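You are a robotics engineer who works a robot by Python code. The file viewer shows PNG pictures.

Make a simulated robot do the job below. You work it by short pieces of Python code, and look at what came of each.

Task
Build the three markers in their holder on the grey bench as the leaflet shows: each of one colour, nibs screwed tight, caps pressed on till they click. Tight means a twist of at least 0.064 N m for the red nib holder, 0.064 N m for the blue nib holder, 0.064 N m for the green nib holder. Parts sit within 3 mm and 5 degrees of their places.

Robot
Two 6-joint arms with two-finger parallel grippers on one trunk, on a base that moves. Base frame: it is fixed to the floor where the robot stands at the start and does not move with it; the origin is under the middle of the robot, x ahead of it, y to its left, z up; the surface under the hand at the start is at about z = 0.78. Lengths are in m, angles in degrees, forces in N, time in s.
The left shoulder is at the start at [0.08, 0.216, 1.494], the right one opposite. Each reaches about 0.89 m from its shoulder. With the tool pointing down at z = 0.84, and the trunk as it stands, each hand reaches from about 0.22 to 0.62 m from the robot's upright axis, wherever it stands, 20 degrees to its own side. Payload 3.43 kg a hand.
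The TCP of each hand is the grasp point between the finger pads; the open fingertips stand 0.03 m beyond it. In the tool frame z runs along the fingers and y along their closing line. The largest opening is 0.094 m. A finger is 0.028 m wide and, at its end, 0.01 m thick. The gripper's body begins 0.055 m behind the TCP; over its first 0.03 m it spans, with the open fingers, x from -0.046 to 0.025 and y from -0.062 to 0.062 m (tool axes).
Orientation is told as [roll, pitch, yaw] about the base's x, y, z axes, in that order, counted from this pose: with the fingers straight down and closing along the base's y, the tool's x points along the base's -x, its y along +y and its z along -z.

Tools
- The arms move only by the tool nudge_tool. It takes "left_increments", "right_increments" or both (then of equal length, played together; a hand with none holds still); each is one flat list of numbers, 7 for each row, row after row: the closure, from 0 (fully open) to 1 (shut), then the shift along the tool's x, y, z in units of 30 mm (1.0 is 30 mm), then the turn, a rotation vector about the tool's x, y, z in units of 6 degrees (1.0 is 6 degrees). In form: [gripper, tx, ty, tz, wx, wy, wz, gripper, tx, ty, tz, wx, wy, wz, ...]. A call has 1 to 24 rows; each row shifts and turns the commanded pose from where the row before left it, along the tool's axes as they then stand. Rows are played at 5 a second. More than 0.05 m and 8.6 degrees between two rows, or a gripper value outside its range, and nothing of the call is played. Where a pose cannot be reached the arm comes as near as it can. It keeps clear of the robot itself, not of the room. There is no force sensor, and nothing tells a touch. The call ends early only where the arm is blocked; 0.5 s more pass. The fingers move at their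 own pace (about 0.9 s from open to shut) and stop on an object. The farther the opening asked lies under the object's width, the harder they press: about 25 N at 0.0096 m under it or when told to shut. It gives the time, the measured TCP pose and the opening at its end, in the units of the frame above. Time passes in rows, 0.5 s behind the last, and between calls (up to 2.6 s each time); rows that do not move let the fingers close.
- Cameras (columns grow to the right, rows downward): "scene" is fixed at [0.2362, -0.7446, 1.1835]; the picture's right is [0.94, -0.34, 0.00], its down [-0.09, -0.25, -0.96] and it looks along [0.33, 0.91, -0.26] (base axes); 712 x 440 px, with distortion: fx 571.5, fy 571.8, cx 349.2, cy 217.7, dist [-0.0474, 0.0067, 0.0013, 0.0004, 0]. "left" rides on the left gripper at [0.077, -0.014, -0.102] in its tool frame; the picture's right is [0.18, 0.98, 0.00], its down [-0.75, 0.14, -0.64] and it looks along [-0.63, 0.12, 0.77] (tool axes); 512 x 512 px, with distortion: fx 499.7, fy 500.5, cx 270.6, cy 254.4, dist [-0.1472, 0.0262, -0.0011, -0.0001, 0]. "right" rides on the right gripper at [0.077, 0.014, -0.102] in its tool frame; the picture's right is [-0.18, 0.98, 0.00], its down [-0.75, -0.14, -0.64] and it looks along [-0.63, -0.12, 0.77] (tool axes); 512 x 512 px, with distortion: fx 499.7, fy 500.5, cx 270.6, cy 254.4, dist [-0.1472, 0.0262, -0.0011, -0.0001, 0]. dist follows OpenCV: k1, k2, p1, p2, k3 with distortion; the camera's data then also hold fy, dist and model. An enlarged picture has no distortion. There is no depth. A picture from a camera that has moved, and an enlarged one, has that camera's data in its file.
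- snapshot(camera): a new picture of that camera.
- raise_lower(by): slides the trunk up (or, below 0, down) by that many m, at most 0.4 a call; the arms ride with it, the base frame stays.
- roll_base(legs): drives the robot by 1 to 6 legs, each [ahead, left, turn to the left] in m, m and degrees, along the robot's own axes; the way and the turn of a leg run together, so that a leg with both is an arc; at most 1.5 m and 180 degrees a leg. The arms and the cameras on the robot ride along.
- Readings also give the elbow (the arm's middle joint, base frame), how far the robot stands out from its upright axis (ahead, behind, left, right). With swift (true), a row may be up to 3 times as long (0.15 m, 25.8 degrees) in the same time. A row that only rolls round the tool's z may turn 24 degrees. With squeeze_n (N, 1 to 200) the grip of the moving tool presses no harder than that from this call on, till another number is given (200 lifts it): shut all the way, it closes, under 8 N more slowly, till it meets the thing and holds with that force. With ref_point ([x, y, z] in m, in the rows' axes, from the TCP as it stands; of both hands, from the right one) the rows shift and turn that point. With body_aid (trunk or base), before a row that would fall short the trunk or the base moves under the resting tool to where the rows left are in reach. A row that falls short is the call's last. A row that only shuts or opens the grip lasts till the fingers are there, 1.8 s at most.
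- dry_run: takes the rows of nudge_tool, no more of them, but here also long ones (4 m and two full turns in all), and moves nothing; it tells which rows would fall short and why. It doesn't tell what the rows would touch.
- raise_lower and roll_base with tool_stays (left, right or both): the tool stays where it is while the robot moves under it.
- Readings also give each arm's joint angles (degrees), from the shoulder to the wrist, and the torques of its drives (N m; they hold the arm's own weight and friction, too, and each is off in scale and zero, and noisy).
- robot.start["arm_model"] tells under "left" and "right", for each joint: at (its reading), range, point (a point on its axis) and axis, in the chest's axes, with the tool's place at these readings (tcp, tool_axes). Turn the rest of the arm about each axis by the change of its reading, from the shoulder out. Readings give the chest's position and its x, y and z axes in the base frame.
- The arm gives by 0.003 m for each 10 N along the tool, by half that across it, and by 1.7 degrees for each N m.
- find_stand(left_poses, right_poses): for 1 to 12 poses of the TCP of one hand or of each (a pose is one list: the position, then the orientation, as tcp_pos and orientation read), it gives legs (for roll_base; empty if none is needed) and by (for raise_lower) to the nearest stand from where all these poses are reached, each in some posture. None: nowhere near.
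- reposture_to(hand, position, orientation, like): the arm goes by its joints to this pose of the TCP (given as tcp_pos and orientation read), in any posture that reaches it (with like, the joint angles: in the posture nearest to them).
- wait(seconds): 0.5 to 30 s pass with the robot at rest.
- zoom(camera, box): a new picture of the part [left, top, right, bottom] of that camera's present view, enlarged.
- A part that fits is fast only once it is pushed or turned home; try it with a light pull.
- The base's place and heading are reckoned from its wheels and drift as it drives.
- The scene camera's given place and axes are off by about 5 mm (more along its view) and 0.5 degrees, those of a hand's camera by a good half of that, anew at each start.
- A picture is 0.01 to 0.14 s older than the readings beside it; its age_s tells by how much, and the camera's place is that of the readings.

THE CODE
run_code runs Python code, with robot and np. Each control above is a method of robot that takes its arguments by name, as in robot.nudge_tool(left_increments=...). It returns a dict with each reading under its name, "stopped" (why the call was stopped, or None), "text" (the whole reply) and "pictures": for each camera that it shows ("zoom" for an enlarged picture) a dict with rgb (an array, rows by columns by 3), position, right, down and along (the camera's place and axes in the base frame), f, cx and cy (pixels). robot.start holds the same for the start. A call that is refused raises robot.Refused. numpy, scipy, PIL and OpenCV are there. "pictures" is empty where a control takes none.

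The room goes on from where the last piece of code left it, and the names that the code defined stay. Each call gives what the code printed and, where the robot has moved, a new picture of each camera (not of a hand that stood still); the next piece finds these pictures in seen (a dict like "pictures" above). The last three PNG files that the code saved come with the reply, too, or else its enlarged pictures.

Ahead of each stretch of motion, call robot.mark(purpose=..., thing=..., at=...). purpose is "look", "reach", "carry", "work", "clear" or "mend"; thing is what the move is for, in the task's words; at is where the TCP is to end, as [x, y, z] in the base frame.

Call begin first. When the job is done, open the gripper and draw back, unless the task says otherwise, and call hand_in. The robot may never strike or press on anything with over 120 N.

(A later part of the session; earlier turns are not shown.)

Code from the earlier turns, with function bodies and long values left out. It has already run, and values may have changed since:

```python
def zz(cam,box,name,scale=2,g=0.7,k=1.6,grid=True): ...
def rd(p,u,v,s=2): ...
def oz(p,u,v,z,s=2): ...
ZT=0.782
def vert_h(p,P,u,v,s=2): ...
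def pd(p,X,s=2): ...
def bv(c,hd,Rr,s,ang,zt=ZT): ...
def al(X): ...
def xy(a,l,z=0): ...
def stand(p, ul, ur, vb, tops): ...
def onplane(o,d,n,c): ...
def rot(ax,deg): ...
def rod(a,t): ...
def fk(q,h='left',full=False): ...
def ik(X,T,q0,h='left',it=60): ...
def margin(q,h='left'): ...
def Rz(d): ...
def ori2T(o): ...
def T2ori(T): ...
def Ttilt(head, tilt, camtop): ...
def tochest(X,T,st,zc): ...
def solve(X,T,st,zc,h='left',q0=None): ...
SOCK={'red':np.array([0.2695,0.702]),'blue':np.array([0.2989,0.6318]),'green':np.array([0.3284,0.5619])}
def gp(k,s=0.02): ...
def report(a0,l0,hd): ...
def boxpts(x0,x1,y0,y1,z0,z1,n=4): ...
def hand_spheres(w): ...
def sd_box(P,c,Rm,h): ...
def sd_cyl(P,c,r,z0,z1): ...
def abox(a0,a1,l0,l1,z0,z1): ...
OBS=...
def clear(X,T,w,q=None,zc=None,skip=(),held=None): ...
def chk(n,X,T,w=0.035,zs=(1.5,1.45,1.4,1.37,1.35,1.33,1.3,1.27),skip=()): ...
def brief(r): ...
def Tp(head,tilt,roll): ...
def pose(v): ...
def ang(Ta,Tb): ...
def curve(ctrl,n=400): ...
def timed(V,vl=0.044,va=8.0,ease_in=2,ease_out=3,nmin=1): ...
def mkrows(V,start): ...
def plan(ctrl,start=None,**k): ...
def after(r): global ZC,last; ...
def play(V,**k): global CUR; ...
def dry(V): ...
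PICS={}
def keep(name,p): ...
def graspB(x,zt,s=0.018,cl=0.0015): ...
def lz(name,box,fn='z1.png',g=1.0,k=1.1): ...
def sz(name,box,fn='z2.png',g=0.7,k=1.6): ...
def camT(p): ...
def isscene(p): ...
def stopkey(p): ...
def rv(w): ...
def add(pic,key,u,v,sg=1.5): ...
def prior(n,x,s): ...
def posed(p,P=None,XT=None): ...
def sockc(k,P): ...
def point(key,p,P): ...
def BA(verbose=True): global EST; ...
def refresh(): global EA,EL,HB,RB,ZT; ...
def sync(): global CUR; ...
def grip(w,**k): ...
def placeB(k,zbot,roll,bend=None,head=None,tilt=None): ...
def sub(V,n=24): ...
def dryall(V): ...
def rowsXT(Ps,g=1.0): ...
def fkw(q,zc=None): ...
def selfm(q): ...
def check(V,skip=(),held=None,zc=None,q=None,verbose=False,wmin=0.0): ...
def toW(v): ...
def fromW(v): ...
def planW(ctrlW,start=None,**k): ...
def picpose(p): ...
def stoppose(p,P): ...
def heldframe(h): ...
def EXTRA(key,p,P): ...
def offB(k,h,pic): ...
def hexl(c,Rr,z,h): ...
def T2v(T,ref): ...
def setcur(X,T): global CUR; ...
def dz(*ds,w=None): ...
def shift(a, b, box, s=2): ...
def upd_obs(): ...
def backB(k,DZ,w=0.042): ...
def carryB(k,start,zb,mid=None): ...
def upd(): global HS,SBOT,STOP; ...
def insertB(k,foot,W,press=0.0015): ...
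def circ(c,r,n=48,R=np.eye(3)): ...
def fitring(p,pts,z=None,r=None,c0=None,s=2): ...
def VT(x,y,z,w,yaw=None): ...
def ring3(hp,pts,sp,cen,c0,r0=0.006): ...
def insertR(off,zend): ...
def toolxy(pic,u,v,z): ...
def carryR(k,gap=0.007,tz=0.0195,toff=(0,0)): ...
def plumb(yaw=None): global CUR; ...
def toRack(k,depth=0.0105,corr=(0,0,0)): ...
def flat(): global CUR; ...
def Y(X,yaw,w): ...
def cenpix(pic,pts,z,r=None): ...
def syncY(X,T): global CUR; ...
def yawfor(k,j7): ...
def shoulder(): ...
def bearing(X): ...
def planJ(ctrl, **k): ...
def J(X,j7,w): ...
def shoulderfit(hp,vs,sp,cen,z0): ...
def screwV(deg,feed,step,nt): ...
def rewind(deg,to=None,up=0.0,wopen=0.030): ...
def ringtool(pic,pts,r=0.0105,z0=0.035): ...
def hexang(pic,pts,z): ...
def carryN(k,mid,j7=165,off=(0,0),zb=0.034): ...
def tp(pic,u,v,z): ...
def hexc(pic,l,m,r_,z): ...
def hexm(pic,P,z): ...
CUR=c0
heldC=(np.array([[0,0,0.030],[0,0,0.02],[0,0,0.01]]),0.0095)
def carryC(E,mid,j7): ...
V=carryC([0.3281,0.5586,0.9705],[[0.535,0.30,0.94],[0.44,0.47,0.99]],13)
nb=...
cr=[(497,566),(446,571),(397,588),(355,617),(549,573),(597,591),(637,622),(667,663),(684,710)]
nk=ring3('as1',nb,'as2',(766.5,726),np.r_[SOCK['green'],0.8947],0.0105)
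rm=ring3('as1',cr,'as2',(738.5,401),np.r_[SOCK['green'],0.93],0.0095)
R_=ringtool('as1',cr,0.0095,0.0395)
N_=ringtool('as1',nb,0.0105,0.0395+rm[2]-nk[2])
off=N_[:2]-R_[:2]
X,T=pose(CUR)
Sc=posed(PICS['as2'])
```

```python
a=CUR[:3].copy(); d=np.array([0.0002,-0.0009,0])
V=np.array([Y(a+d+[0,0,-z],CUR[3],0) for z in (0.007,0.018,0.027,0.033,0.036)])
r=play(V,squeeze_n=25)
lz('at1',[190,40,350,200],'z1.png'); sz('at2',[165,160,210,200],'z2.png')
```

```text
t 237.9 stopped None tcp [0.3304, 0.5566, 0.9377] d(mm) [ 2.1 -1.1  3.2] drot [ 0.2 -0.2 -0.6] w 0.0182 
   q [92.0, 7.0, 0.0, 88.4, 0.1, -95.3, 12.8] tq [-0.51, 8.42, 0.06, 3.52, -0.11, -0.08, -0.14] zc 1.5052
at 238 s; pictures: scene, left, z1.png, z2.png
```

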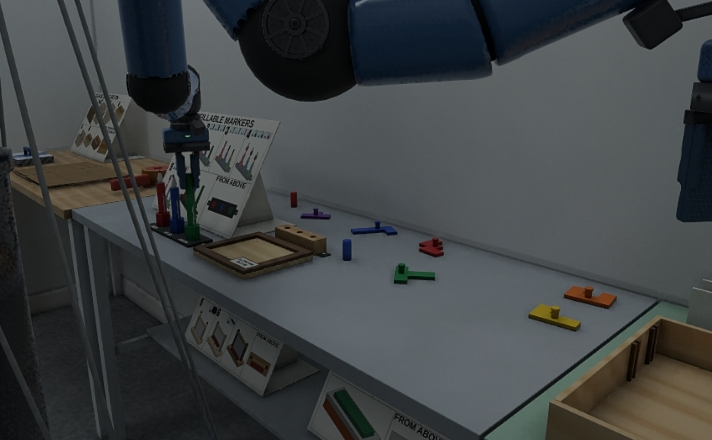

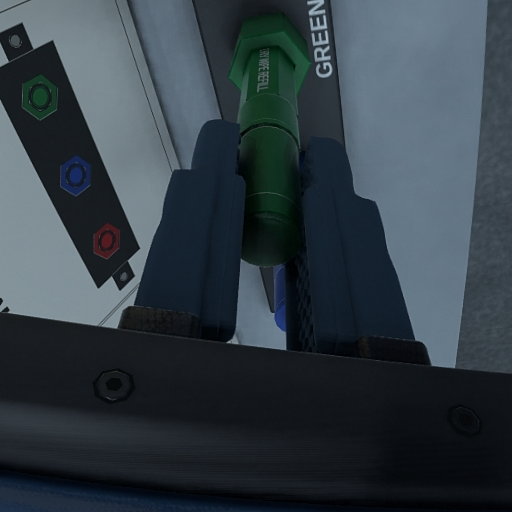

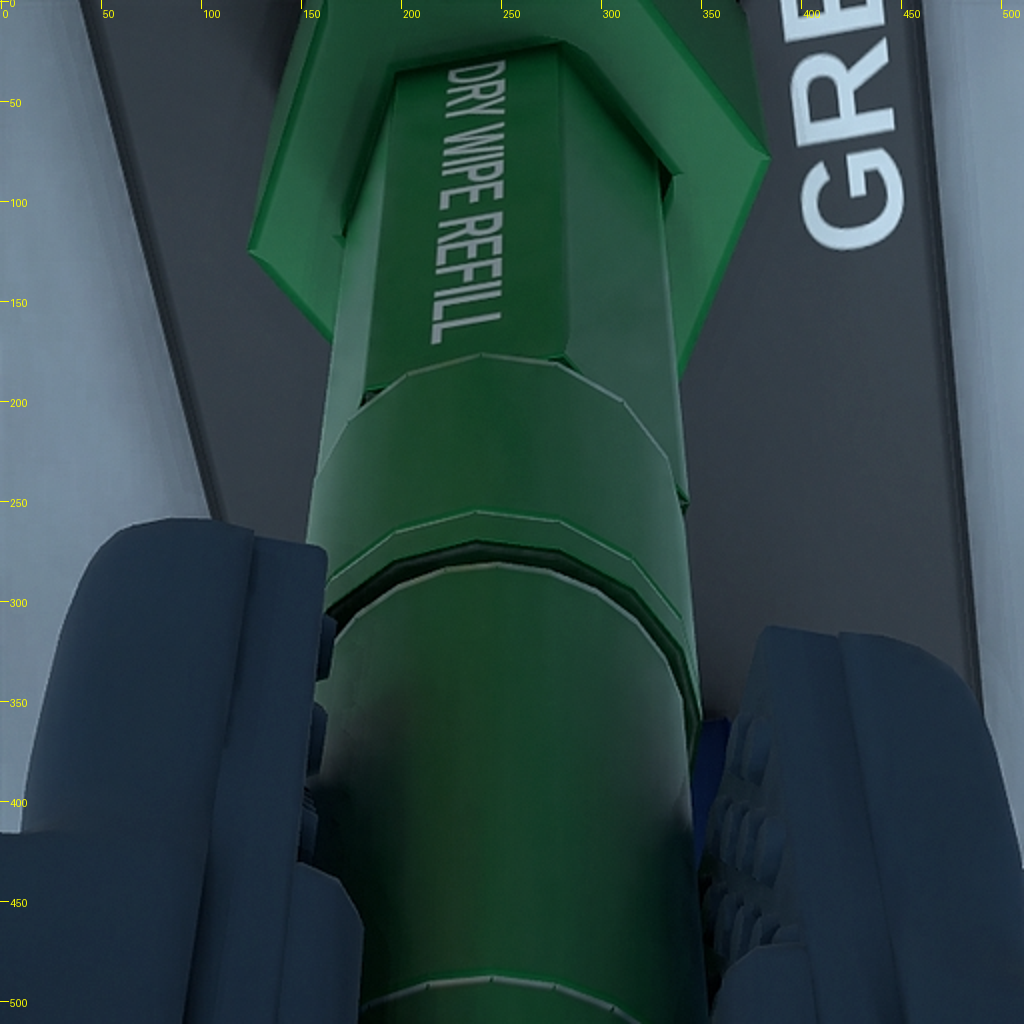

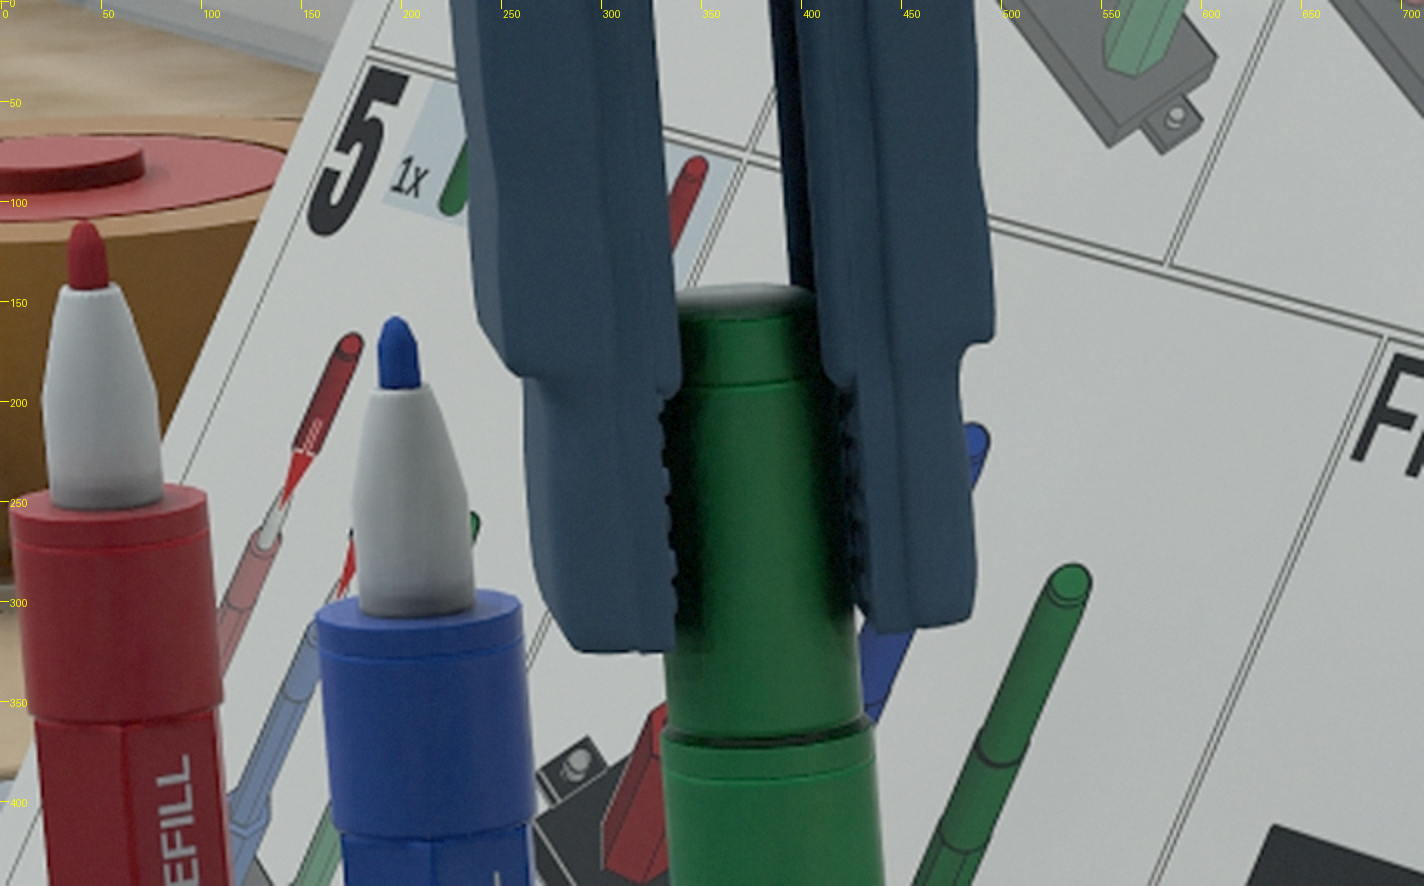

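```python
robot.mark(purpose='work',thing='green cap',at=[0.3304,0.5568,0.936])
r=play(dz(-0.004,-0.004,-0.003),squeeze_n=25)
lz('au1',[190,40,350,200],'z1.png'); sz('au2',[165,160,210,200],'z2.png')
print('cap',shift('at2','au2',(700,280,800,420)),'finger',shift('at2','au2',(860,300,1010,400)),'nib base',shift('at2','au2',(640,755,900,800)))
```

```text
t 239.0 stopped None tcp [0.3306, 0.5581, 0.9342] d(mm) [ 2.3  0.4 10.7] drot [ 0.8 -0.1 -0.9] w 0.0184 
   q [91.9, 7.2, 0.0, 87.4, 0.0, -94.0, 12.6] tq [-0.62, 2.83, -0.03, -0.72, 0.02, 0.06, 0.02] zc 1.5033
cap [2.49 9.1  0.99] finger [ 3.82 33.69  0.95] nib base [ 0.18 -0.37  1.  ]
at 239 s; pictures: scene, left, z1.png, z2.png
```

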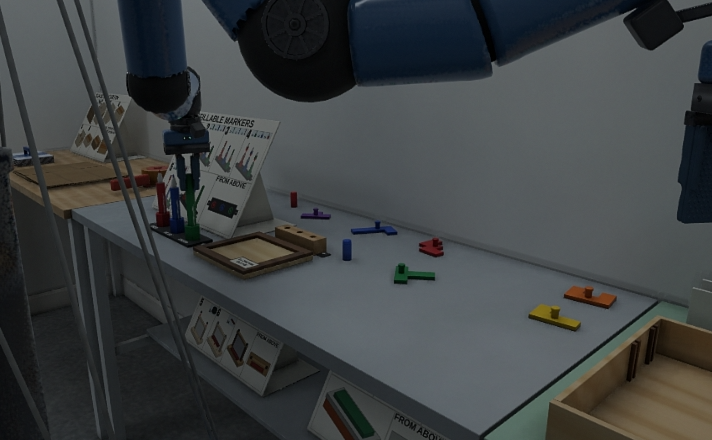

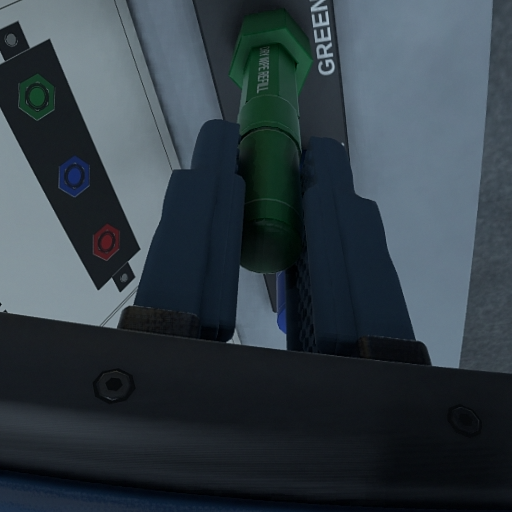

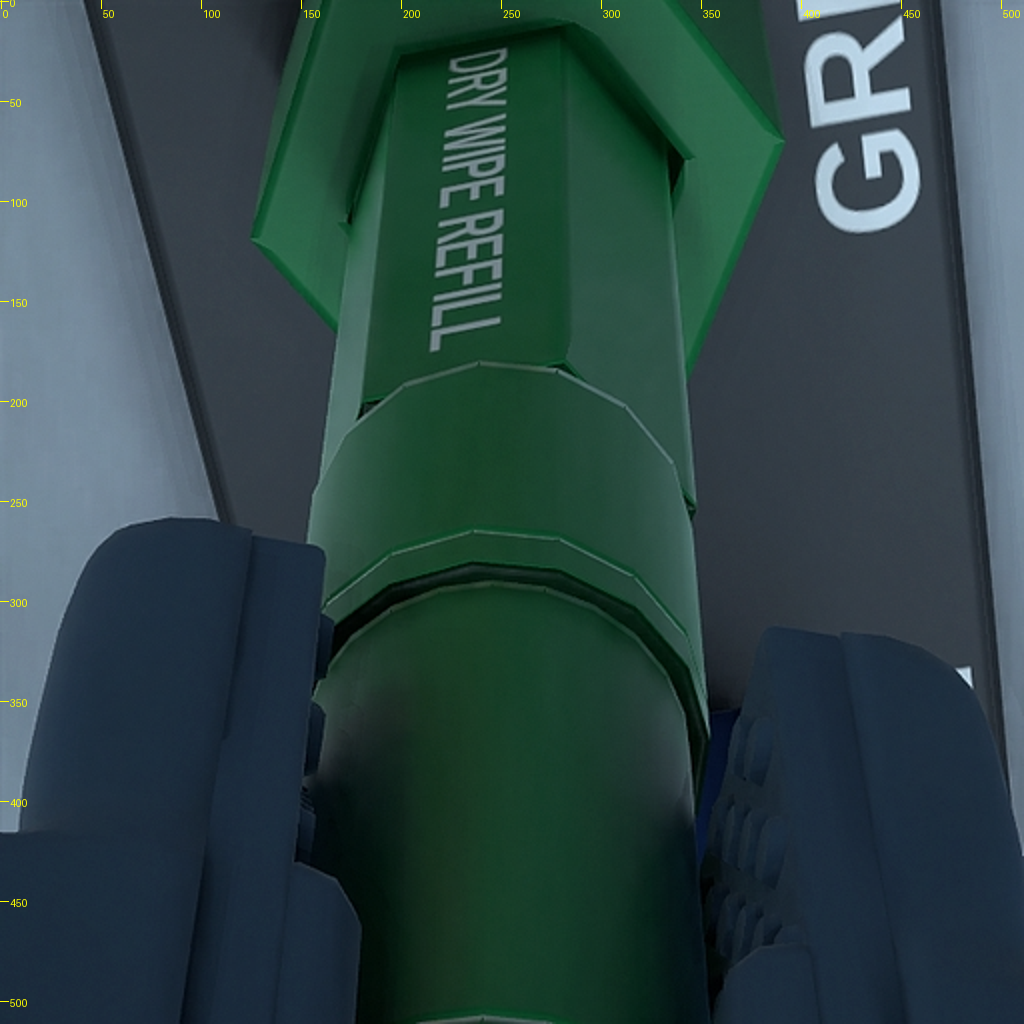

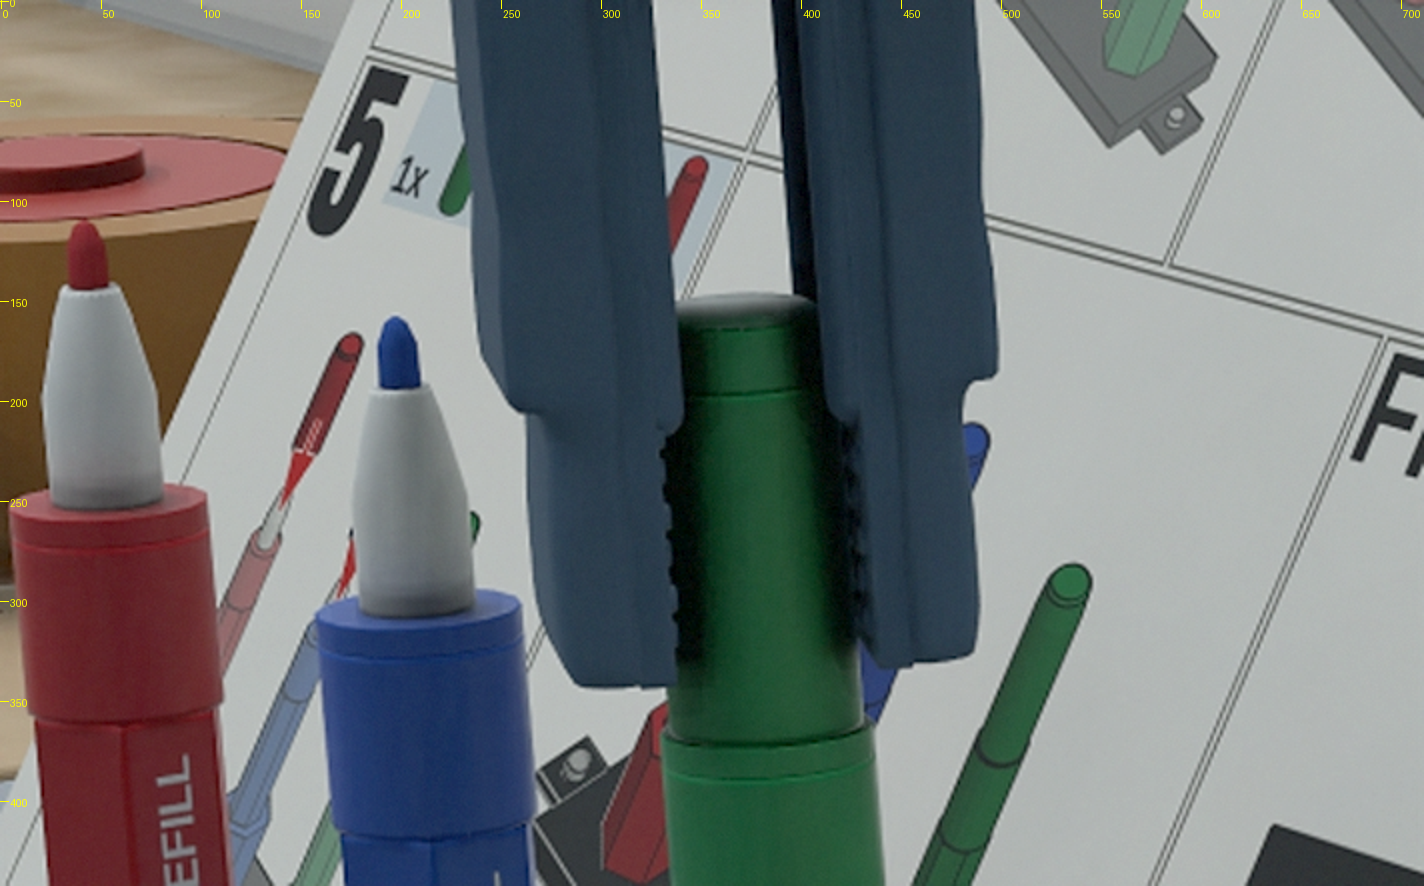

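```python
r=play(dz(0.006,0.006,0.003),squeeze_n=25)
lz('av1',[190,40,350,200],'z1.png'); sz('av2',[165,160,210,200],'z2.png')
print('cap',shift('au2','av2',(700,290,800,420)),'finger',shift('au2','av2',(860,330,1010,430)),'nib base',shift('au2','av2',(640,755,900,800)))
```

```text
t 240.0 stopped None tcp [0.3294, 0.5563, 0.9389] d(mm) [ 1.1 -1.4  0.4] drot [ 0.5 -0.1 -0.8] w 0.0182 
   q [92.0, 6.8, 0.0, 89.1, 0.0, -95.3, 12.6] tq [-0.46, 9.41, 0.1, 6.08, 0.06, -0.56, -0.16] zc 1.5037
cap [-10.37 -51.22   0.99] finger [ -9.9  -46.86   0.97] nib base [ 0.05 73.56  0.99]
at 240 s; pictures: scene, left, z1.png, z2.png
```

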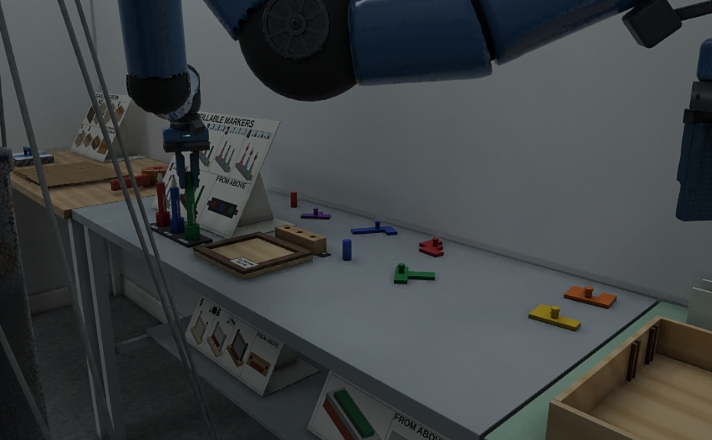

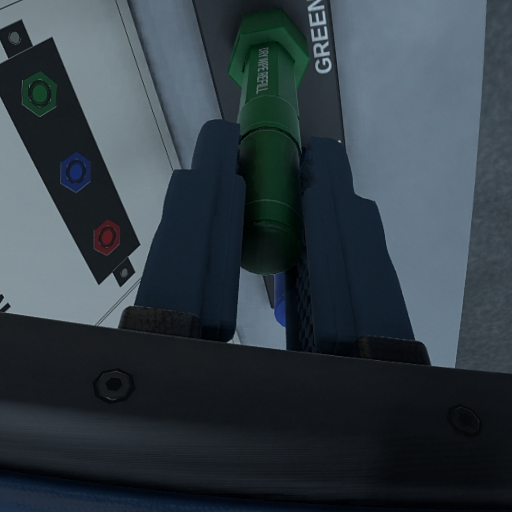

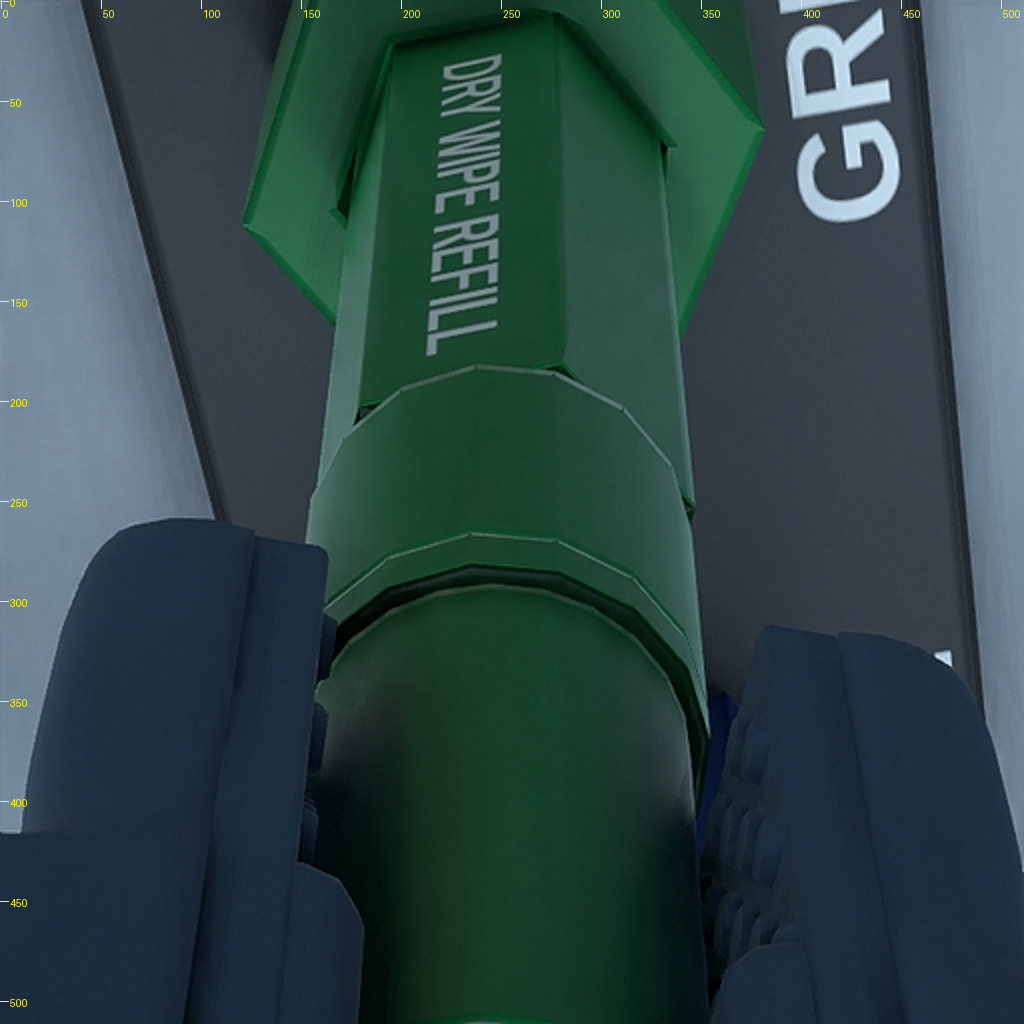

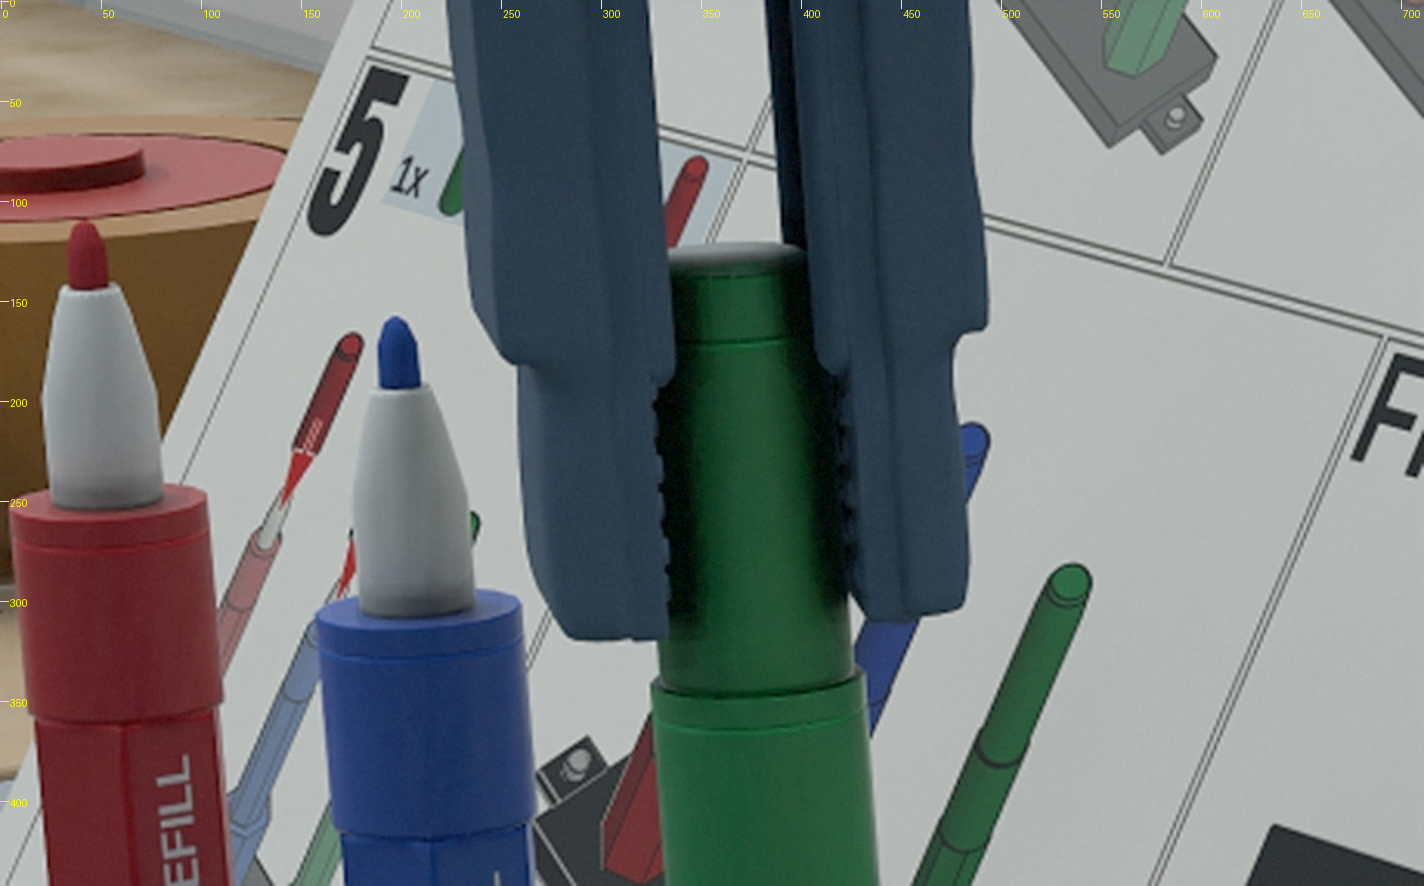

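```python
robot.mark(purpose='clear',thing='green cap',at=[0.3304,0.5568,0.99])
a=CUR[:3].copy()
V=np.array([Y(a+[0.0003,0.0002,-0.003],CUR[3],0),Y(a+[0.0005,0.0003,-0.0058],CUR[3],0),Y(a+[0.0005,0.0003,-0.0058],CUR[3],0.036)])
r=play(V,squeeze_n=25)
sz('aw2',[165,160,210,200],'z2.png')
print('cap',shift('au2','aw2',(700,290,800,420)))
OBS['mgreen']=('c',OBS['mgreen'][1],0.011,0.77,0.942)
H=np.r_[0.6245+0.001,0.324+0.002,ZT+0.066]
j0=CUR[3]-bearing(CUR); print(j0)
c=[J(CUR[:3]+[0,0,0.072],j0,0.036),J([0.48,0.48,0.99],j0,0.042),J(H+[-0.004,0.004,0.07],j0,0.044),J(H,j0,0.044)]
V=planJ(c,vl=0.044,va=8.4,ease_in=2,ease_out=3); check(V,verbose=True); dryall(V)
```

```text
t 241.1 stopped None tcp [0.3312, 0.5565, 0.9335] d(mm) [ 2.4 -1.5  0.8] drot [ 0.1  0.  -0.9] w 0.036 
   q [91.8, 7.0, 0.0, 87.7, -0.1, -94.7, 12.8] tq [0.02, 11.07, 0.05, 5.59, 0.01, -0.23, -0.1] zc 1.5037
cap [-2.85 -0.62  0.92]
13.112826594039873
[ 0.33   0.558  0.947 93.062  0.     0.     0.036] [ 92.   7.   0.  90.  -0. -97.  13.] mgreen 0.006
[ 0.338  0.553  0.973 91.832  0.     0.     0.036] [  91.    7.    0.   95.   -0. -102.   13.] mgreen 0.001
[ 0.368  0.538  0.995 87.085  0.     0.     0.038] [  86.    6.    0.  100.   -0. -106.   13.] mgreen 0.023
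[ 0.404  0.519  0.997 81.048  0.     0.     0.039] [  80.    5.    0.  101.   -0. -107.   13.] mgreen 0.047
[ 0.44   0.498  0.992 74.908  0.     0.     0.04 ] [  74.    5.    0.  101.   -0. -106.   13.] leaflet 0.059
[ 0.473  0.475  0.984 68.776  0.     0.     0.041] [  68.    4.    0.  101.   -0. -105.   13.] leaflet 0.069
[ 0.505  0.45   0.974 62.681  0.     0.     0.042] [  62.    4.    0.   99.   -0. -103.   13.] leaflet 0.075
[ 0.534  0.422  0.962 56.654  0.     0.     0.043] [  56.    4.    0.   97.   -0. -101.   13.] leaflet 0.078
[ 0.561  0.394  0.948 50.746  0.     0.     0.043] [ 50.   4.   0.  94.  -0. -98.  13.] leaflet 0.102
[ 0.586  0.367  0.929 45.251  0.     0.     0.043] [ 44.   5.   0.  90.  -0. -95.  13.] capB 0.075
[ 0.608  0.344  0.903 40.661  0.     0.     0.044] [ 40.   6.   0.  83.  -0. -90.  13.] capB 0.047
[ 0.62   0.331  0.877 38.301  0.     0.     0.044] [ 37.   8.   0.  77.  -0. -84.  13.] capB 0.021
[ 0.625  0.327  0.857 37.458  0.     0.     0.044] [ 37.   9.   0.  71.  -0. -80.  13.] capB 0.01
[ 0.626  0.326  0.847 37.271  0.     0.     0.044] [ 36.  10.   0.  69.  -0. -78.  13.] capB 0.011
rows 14 ikerr 0.0000 margins [ 15.  70.  46. 164.   8. 159.] self 17.1 dq 7 qend [ 36.  10.   0.  69.  -0. -78.  13.] [('mgreen', 0.001), ('capB', 0.01), ('rack', 0.028), ('table', 0.036)]
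   DRY: every row is in reach
at 241 s; pictures: scene, left, z2.png
```

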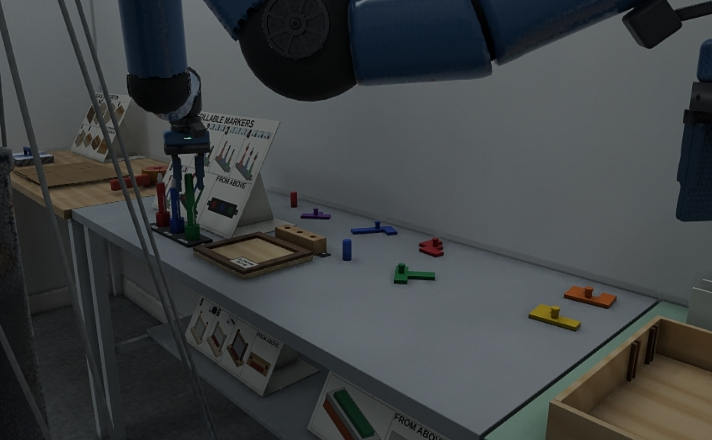

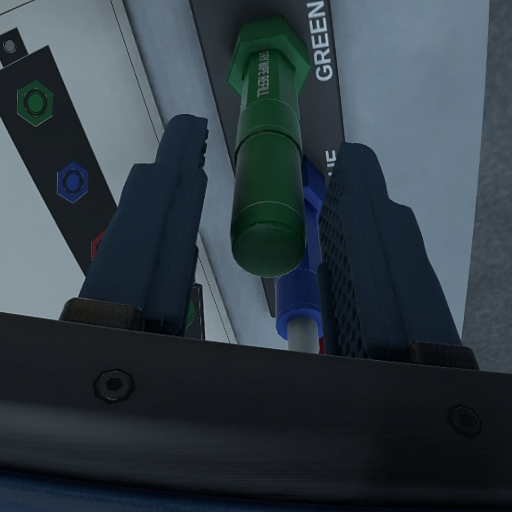

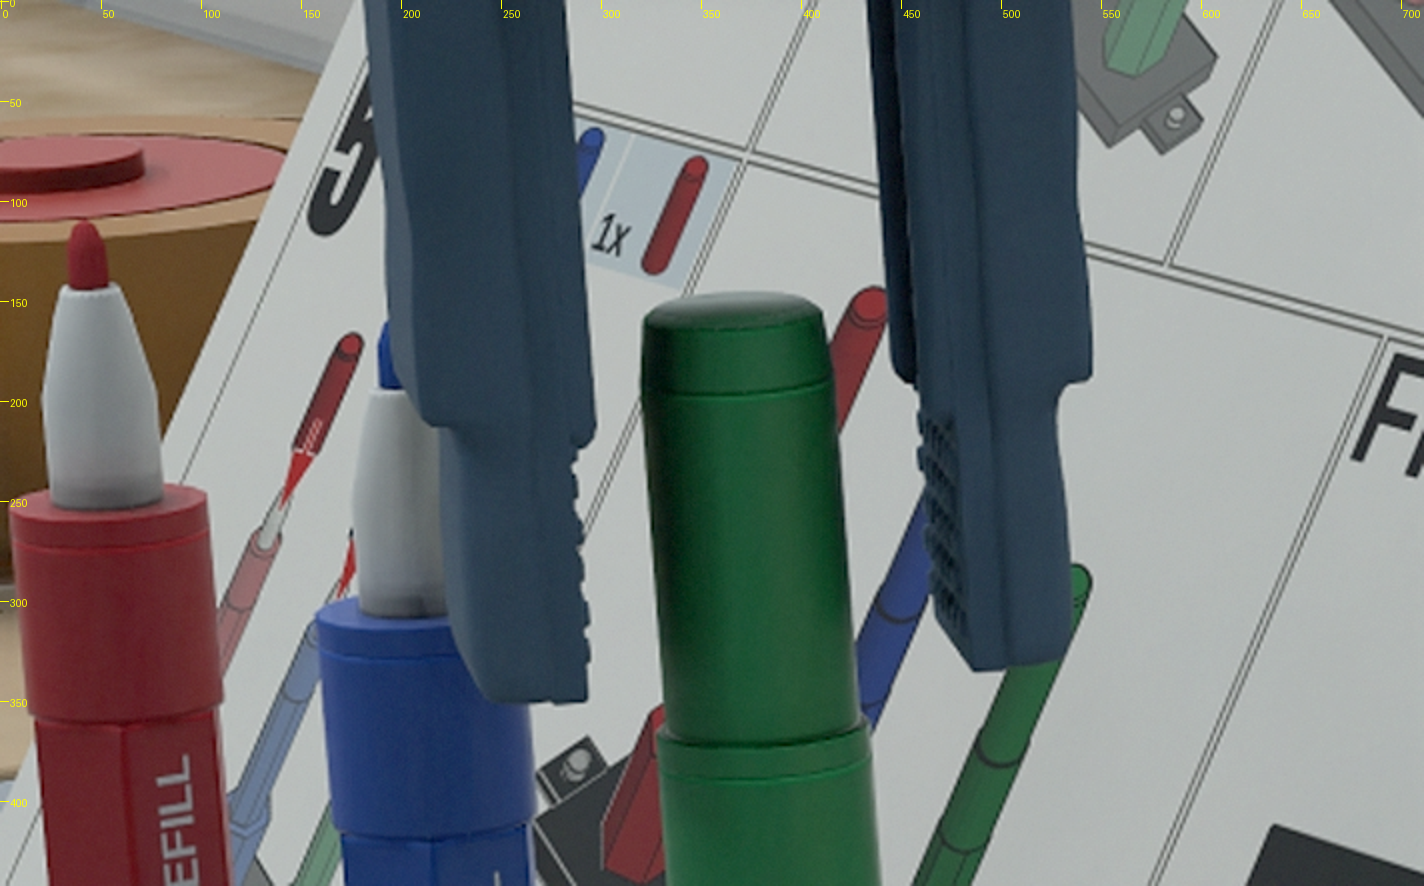

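```python
c=[J(CUR[:3]+[0,0,0.03],j0,0.038),J(CUR[:3]+[0.004,-0.006,0.068],j0,0.040),J([0.48,0.48,0.995],j0,0.042),J(H+[-0.004,0.004,0.07],j0,0.044),J(H,j0,0.044)]
V=planJ(c,vl=0.044,va=8.4,ease_in=2,ease_out=3); check(V); check(V[:4],verbose=True); dryall(V)
robot.mark(purpose='reach',thing='blue cap',at=[float(a) for a in np.r_[H[:2],ZT+0.041]])
r=play(V,squeeze_n=25)
lz('ax1',[180,50,360,230],'z1.png')
```

```text
rows 14 ikerr 0.0000 margins [ 15.  70.  45. 164.   8. 159.] self 17.1 dq 7 qend [ 36.  10.   0.  69.  -0. -78.  13.] [('mgreen', 0.006), ('capB', 0.01), ('rack', 0.028), ('table', 0.036)]
[ 0.329  0.558  0.947 93.16   0.     0.     0.037] [ 92.   7.   0.  90.  -0. -97.  13.] mgreen 0.006
[ 0.33   0.556  0.975 92.932  0.     0.     0.039] [  92.    7.    0.   95.   -0. -102.   13.] mgreen 0.009
[ 0.358  0.54   0.996 88.529  0.     0.     0.04 ] [  88.    6.    0.  100.   -0. -106.   13.] mgreen 0.024
[ 0.396  0.521  0.998 82.297  0.     0.     0.041] [  81.    5.    0.  102.   -0. -107.   13.] mgreen 0.04
rows 4 ikerr 0.0000 margins [ 15.  71.  45. 164.   8. 159.] self 18.7 dq 6 qend [  81.    5.    0.  102.   -0. -107.   13.] [('mgreen', 0.006), ('mblue', 0.045), ('leaflet', 0.073), ('leafback', 0.081)]
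   DRY: every row is in reach
t 244.3 stopped None tcp [0.6254, 0.3214, 0.8461] d(mm) [-0.1 -4.6 -1.1] drot [ 0.1  0.3 -0.7] w 0.0429 
   q [35.7, 9.4, 0.0, 68.8, -0.2, -78.3, 13.2] tq [0.19, 10.25, 0.21, 5.39, 0.01, -0.17, -0.18] zc 1.5035
at 244 s; pictures: scene, left, z1.png
```

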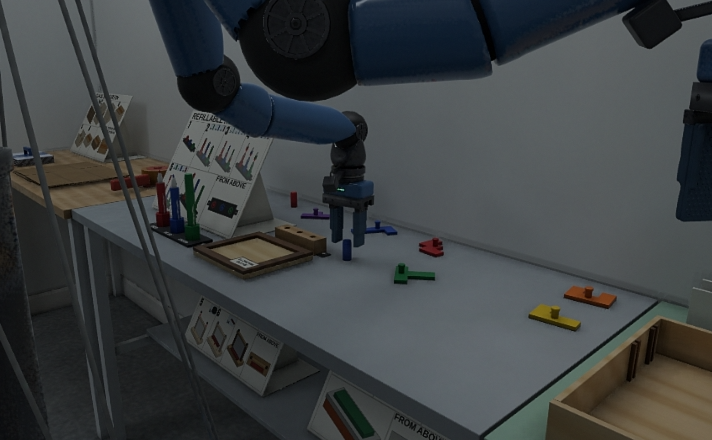

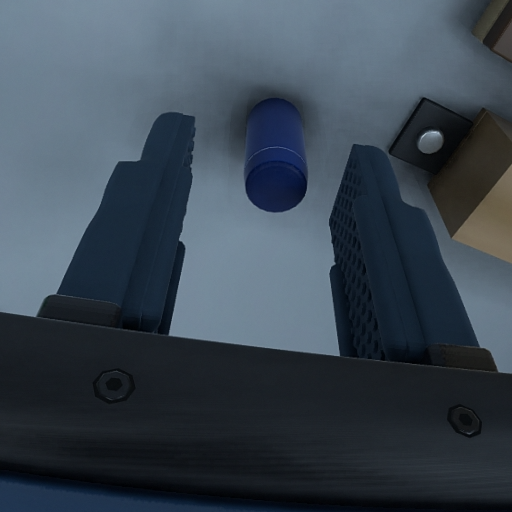

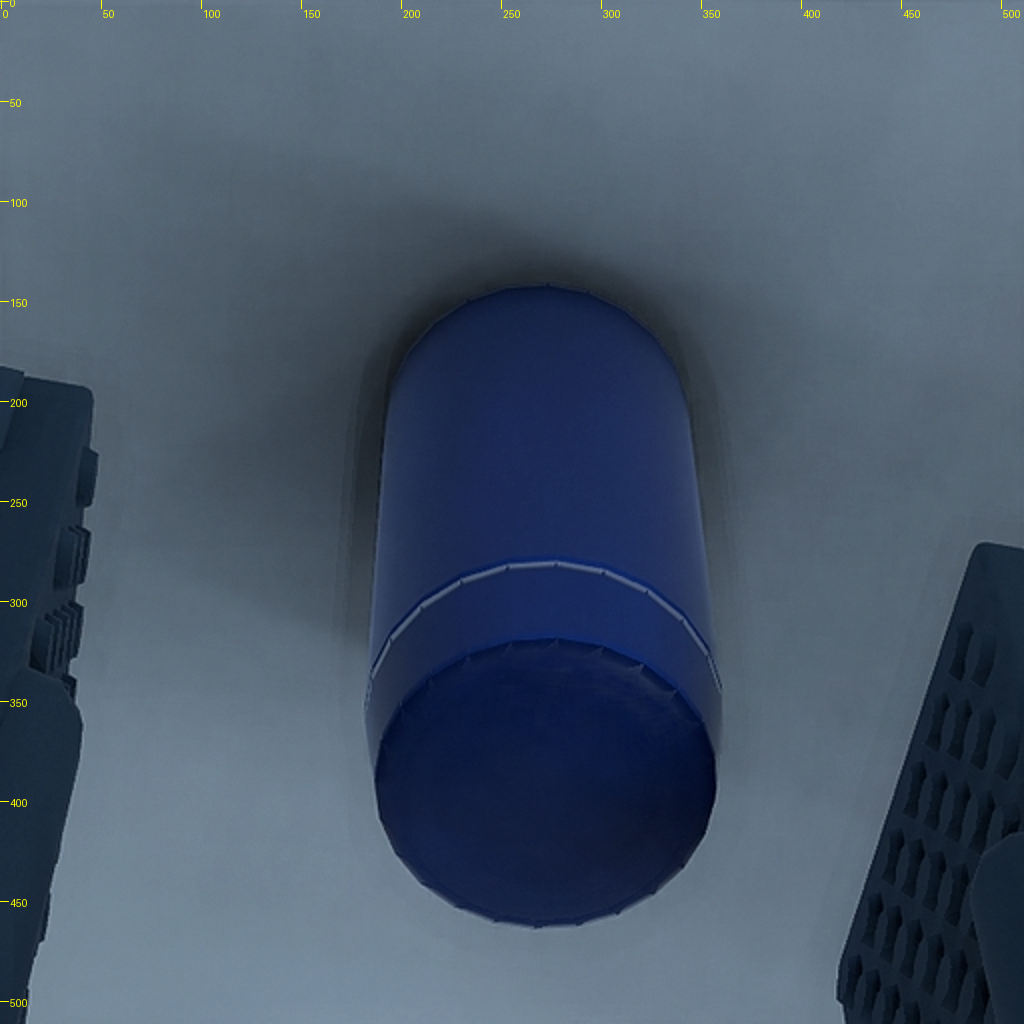

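```python
bot=[(548,283),(507,286),(468,299),(434,322),(408,353),(391,391),(588,291),(625,309),(656,336),(677,371),(688,410)]
ln=[(556,563),(508,566),(461,580),(421,606),(390,640),(604,572),(647,591),(683,620),(707,655)]
b=ringtool('ax1',bot,0.0095,0.065); a=ringtool('ax1',ln,0.0095,0.065-0.0365); cenpix('ax1',bot,ZT)
X,T=pose(CUR); d=T@np.r_[(a[:2]+b[:2])/2,0]; print(d)
G=np.r_[CUR[:2]+0.9*d[:2],ZT+0.0425]
V=plan([Y(G,CUR[3],0.032)],vl=0.02,ease_in=1,ease_out=1); v=V[-1].copy(); v[6]=0
check(V,skip=('capB',))
r=play(np.r_[V,[v]],squeeze_n=25)
lz('ay1',[180,70,360,250],'z1.png')
```

```text
free [-0.0009  0.0027  0.0653] with z fixed [-0.0008  0.0027]
  free [-0.0013  0.0028  0.0303] with z fixed [-0.0004  0.0026]
   ax1 [0.624  0.3241 0.0095] res 0.03 mm
[-0.0011  0.0025  0.    ]
rows 3 ikerr 0.0000 margins [ 70.  76.  60. 164.  38. 159.] self 25.3 dq 3 qend [ 37.  11.   0.  62.  -0. -73.  13.] [('table', 0.012), ('rack', 0.025), ('frame', 0.042), ('greenmag', 0.079)]
t 246.0 stopped None tcp [0.6242, 0.3238, 0.8242] d(mm) [-0.3 -4.4  0.5] drot [ 0.1  0.3 -0.7] w 0.018 
   q [36.0, 11.1, 0.0, 62.2, -0.2, -73.4, 12.9] tq [-0.06, 11.99, -0.32, 5.73, -0.06, -0.23, -0.08] zc 1.5035
at 246 s; pictures: scene, left, z1.png
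```

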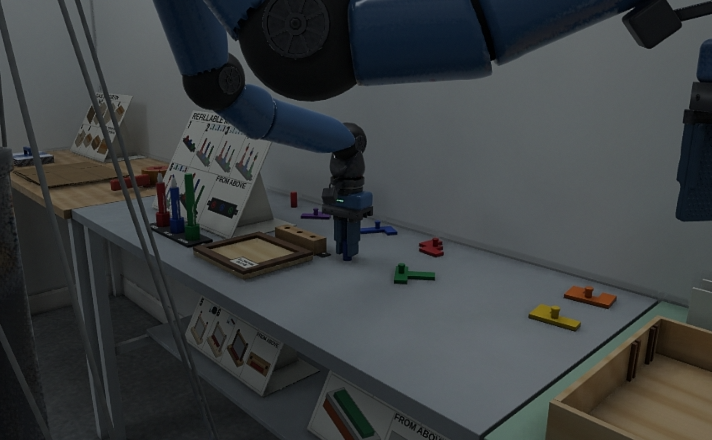

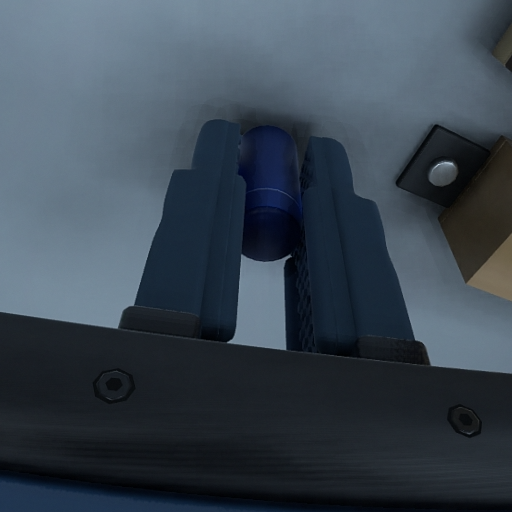

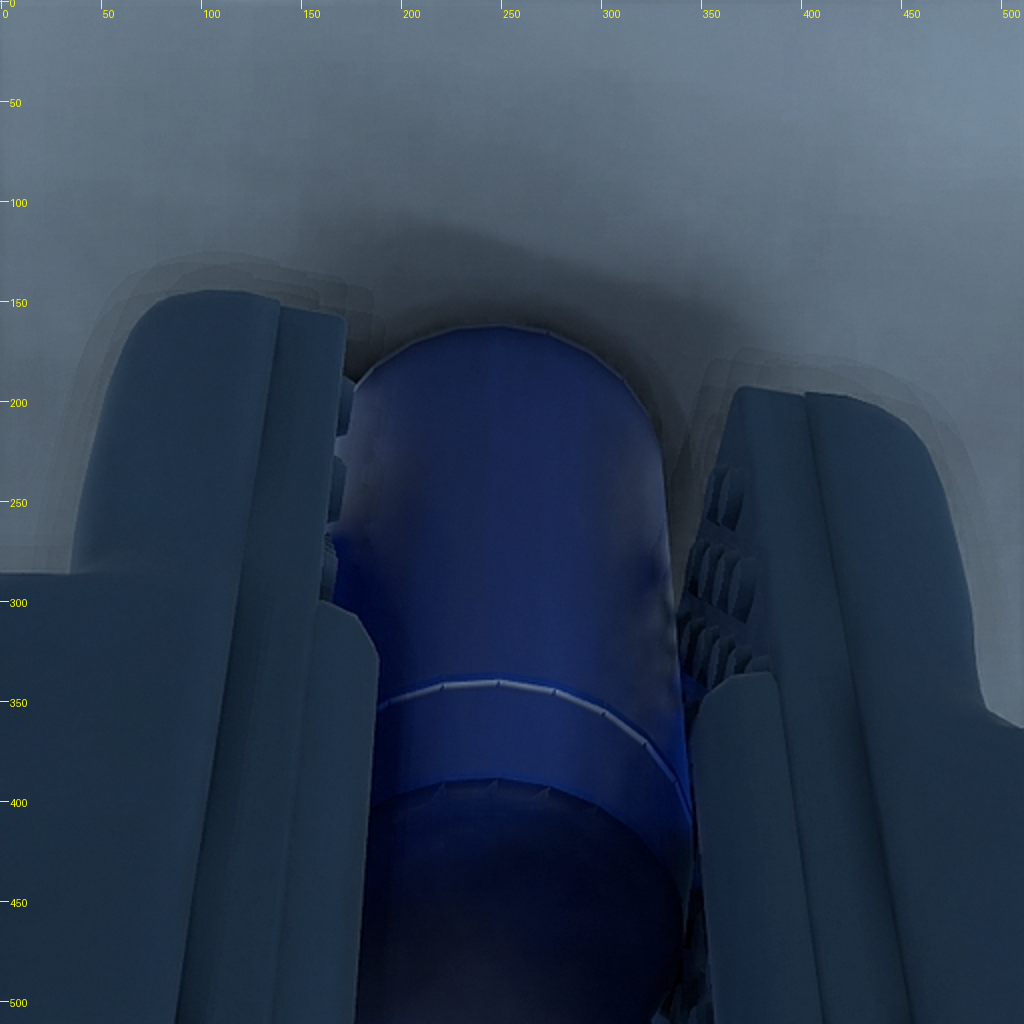

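```python
b=ringtool('ay1',[(502,324),(457,327),(413,342),(375,367),(548,332),(590,350),(626,380),(651,417)],0.0095,0.042)
a=ringtool('ay1',[(498,682),(442,686),(388,703),(555,691),(604,713),(645,743),(675,781)],0.0095,0.042-0.0365)
cenpix('ac1',[(464,802),(564,816),(648,861),(704,930),(367,820),(288,871),(239,942)],0.8952)
OBS.pop('capB',None)
heldC=(np.array([[0,0,0.033],[0,0,0.02],[0,0,0.01]]),0.0095)
V=carryC([0.2990,0.6274,0.973],[[0.55,0.42,0.96],[0.39,0.575,1.0]],8)
check(V,held=heldC,wmin=0.019,verbose=True); dryall(V)
```

```text
free [-0.0003 -0.      0.0415] with z fixed [-0.0005  0.    ]
  free [-0.0011 -0.      0.0072] with z fixed [-0.0001 -0.0002]
   ac1 [0.3009 0.626  0.0105] res 0.04 mm
[ 0.624  0.329  0.838 37.377  0.     0.     0.   ] [ 37.  10.   0.  66.  -0. -76.  13.] table 0.014
[ 0.619  0.334  0.865 38.277  0.     0.     0.   ] [ 38.   8.   0.  74.  -0. -82.  13.] rack 0.035
[ 0.605  0.353  0.9   41.29   0.     0.     0.   ] [ 41.   6.   0.  82.  -0. -89.  12.] rack 0.049
[ 0.584  0.379  0.925 45.677  0.     0.     0.   ] [ 46.   5.   0.  88.  -0. -94.  12.] rack 0.068
[ 0.559  0.407  0.945 50.785  0.     0.     0.   ] [ 52.   5.   0.  93.  -0. -97.  11.] rack 0.087
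[ 0.532  0.436  0.959 56.285  0.     0.     0.   ] [  57.    5.    0.   95.   -0. -100.   11.] leaflet 0.065
[ 0.503  0.465  0.97  61.955  0.     0.     0.   ] [  63.    5.    0.   97.   -0. -102.   11.] leaflet 0.062
[ 0.474  0.494  0.979 67.619  0.     0.     0.   ] [  69.    6.    0.   97.   -0. -103.   10.] leaflet 0.05
[ 0.443  0.523  0.986 73.11   0.     0.     0.   ] [  75.    8.    0.   96.   -0. -104.   10.] leaflet 0.037
[ 0.412  0.551  0.992 78.312  0.     0.     0.   ] [  81.   10.    0.   94.   -0. -104.   10.] leaflet 0.052
[ 0.38   0.577  0.997 83.206  0.     0.     0.   ] [  86.   13.    0.   92.   -0. -104.    9.] mgreen 0.031
[ 0.345  0.601  0.998 87.813  0.     0.     0.   ] [  91.   15.    0.   89.   -0. -104.    9.] mgreen 0.032
[ 0.318  0.617  0.993 91.045  0.     0.     0.   ] [  95.   17.    0.   85.   -0. -102.    8.] mblue 0.024
[ 0.302  0.626  0.983 92.823  0.     0.     0.   ] [  97.   18.    0.   82.   -0. -100.    8.] mblue 0.012
[ 0.299  0.627  0.973 93.143  0.     0.     0.   ] [ 97.  18.   0.  80.  -0. -98.   8.] mblue 0.002
rows 15 ikerr 0.0000 margins [ 10.  71.  50. 164.  11. 159.] self 18.3 dq 9 qend [ 97.  18.   0.  80.  -0. -98.   8.] [('mblue', 0.002), ('table', 0.014), ('mgreen', 0.031), ('rack', 0.035)]
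   DRY: every row is in reach
at 246 s; pictures: scene
```

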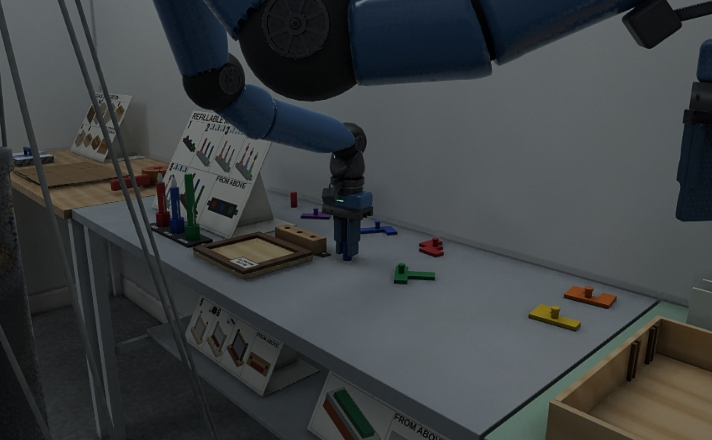

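```python
V=carryC([0.2988,0.6272,0.9735],[[0.545,0.415,0.96],[0.385,0.57,1.0]],8)
robot.mark(purpose='carry',thing='blue cap',at=[0.3009,0.626,0.938])
r=play(V,squeeze_n=25)
lz('az1',[190,40,350,200],'z1.png'); sz('az2',[152,157,197,197],'z2.png')
```

```text
t 249.6 stopped None tcp [0.3019, 0.6252, 0.9736] d(mm) [ 3.1 -2.   0.1] drot [ 0.  -0.1 -0.5] w 0.0181 
   q [97.1, 17.7, 0.0, 80.6, 0.1, -98.2, 7.8] tq [-0.99, 13.62, 0.14, 6.09, -0.15, -0.15, -0.14] zc 1.5035
at 250 s; pictures: scene, left, z1.png, z2.png
```

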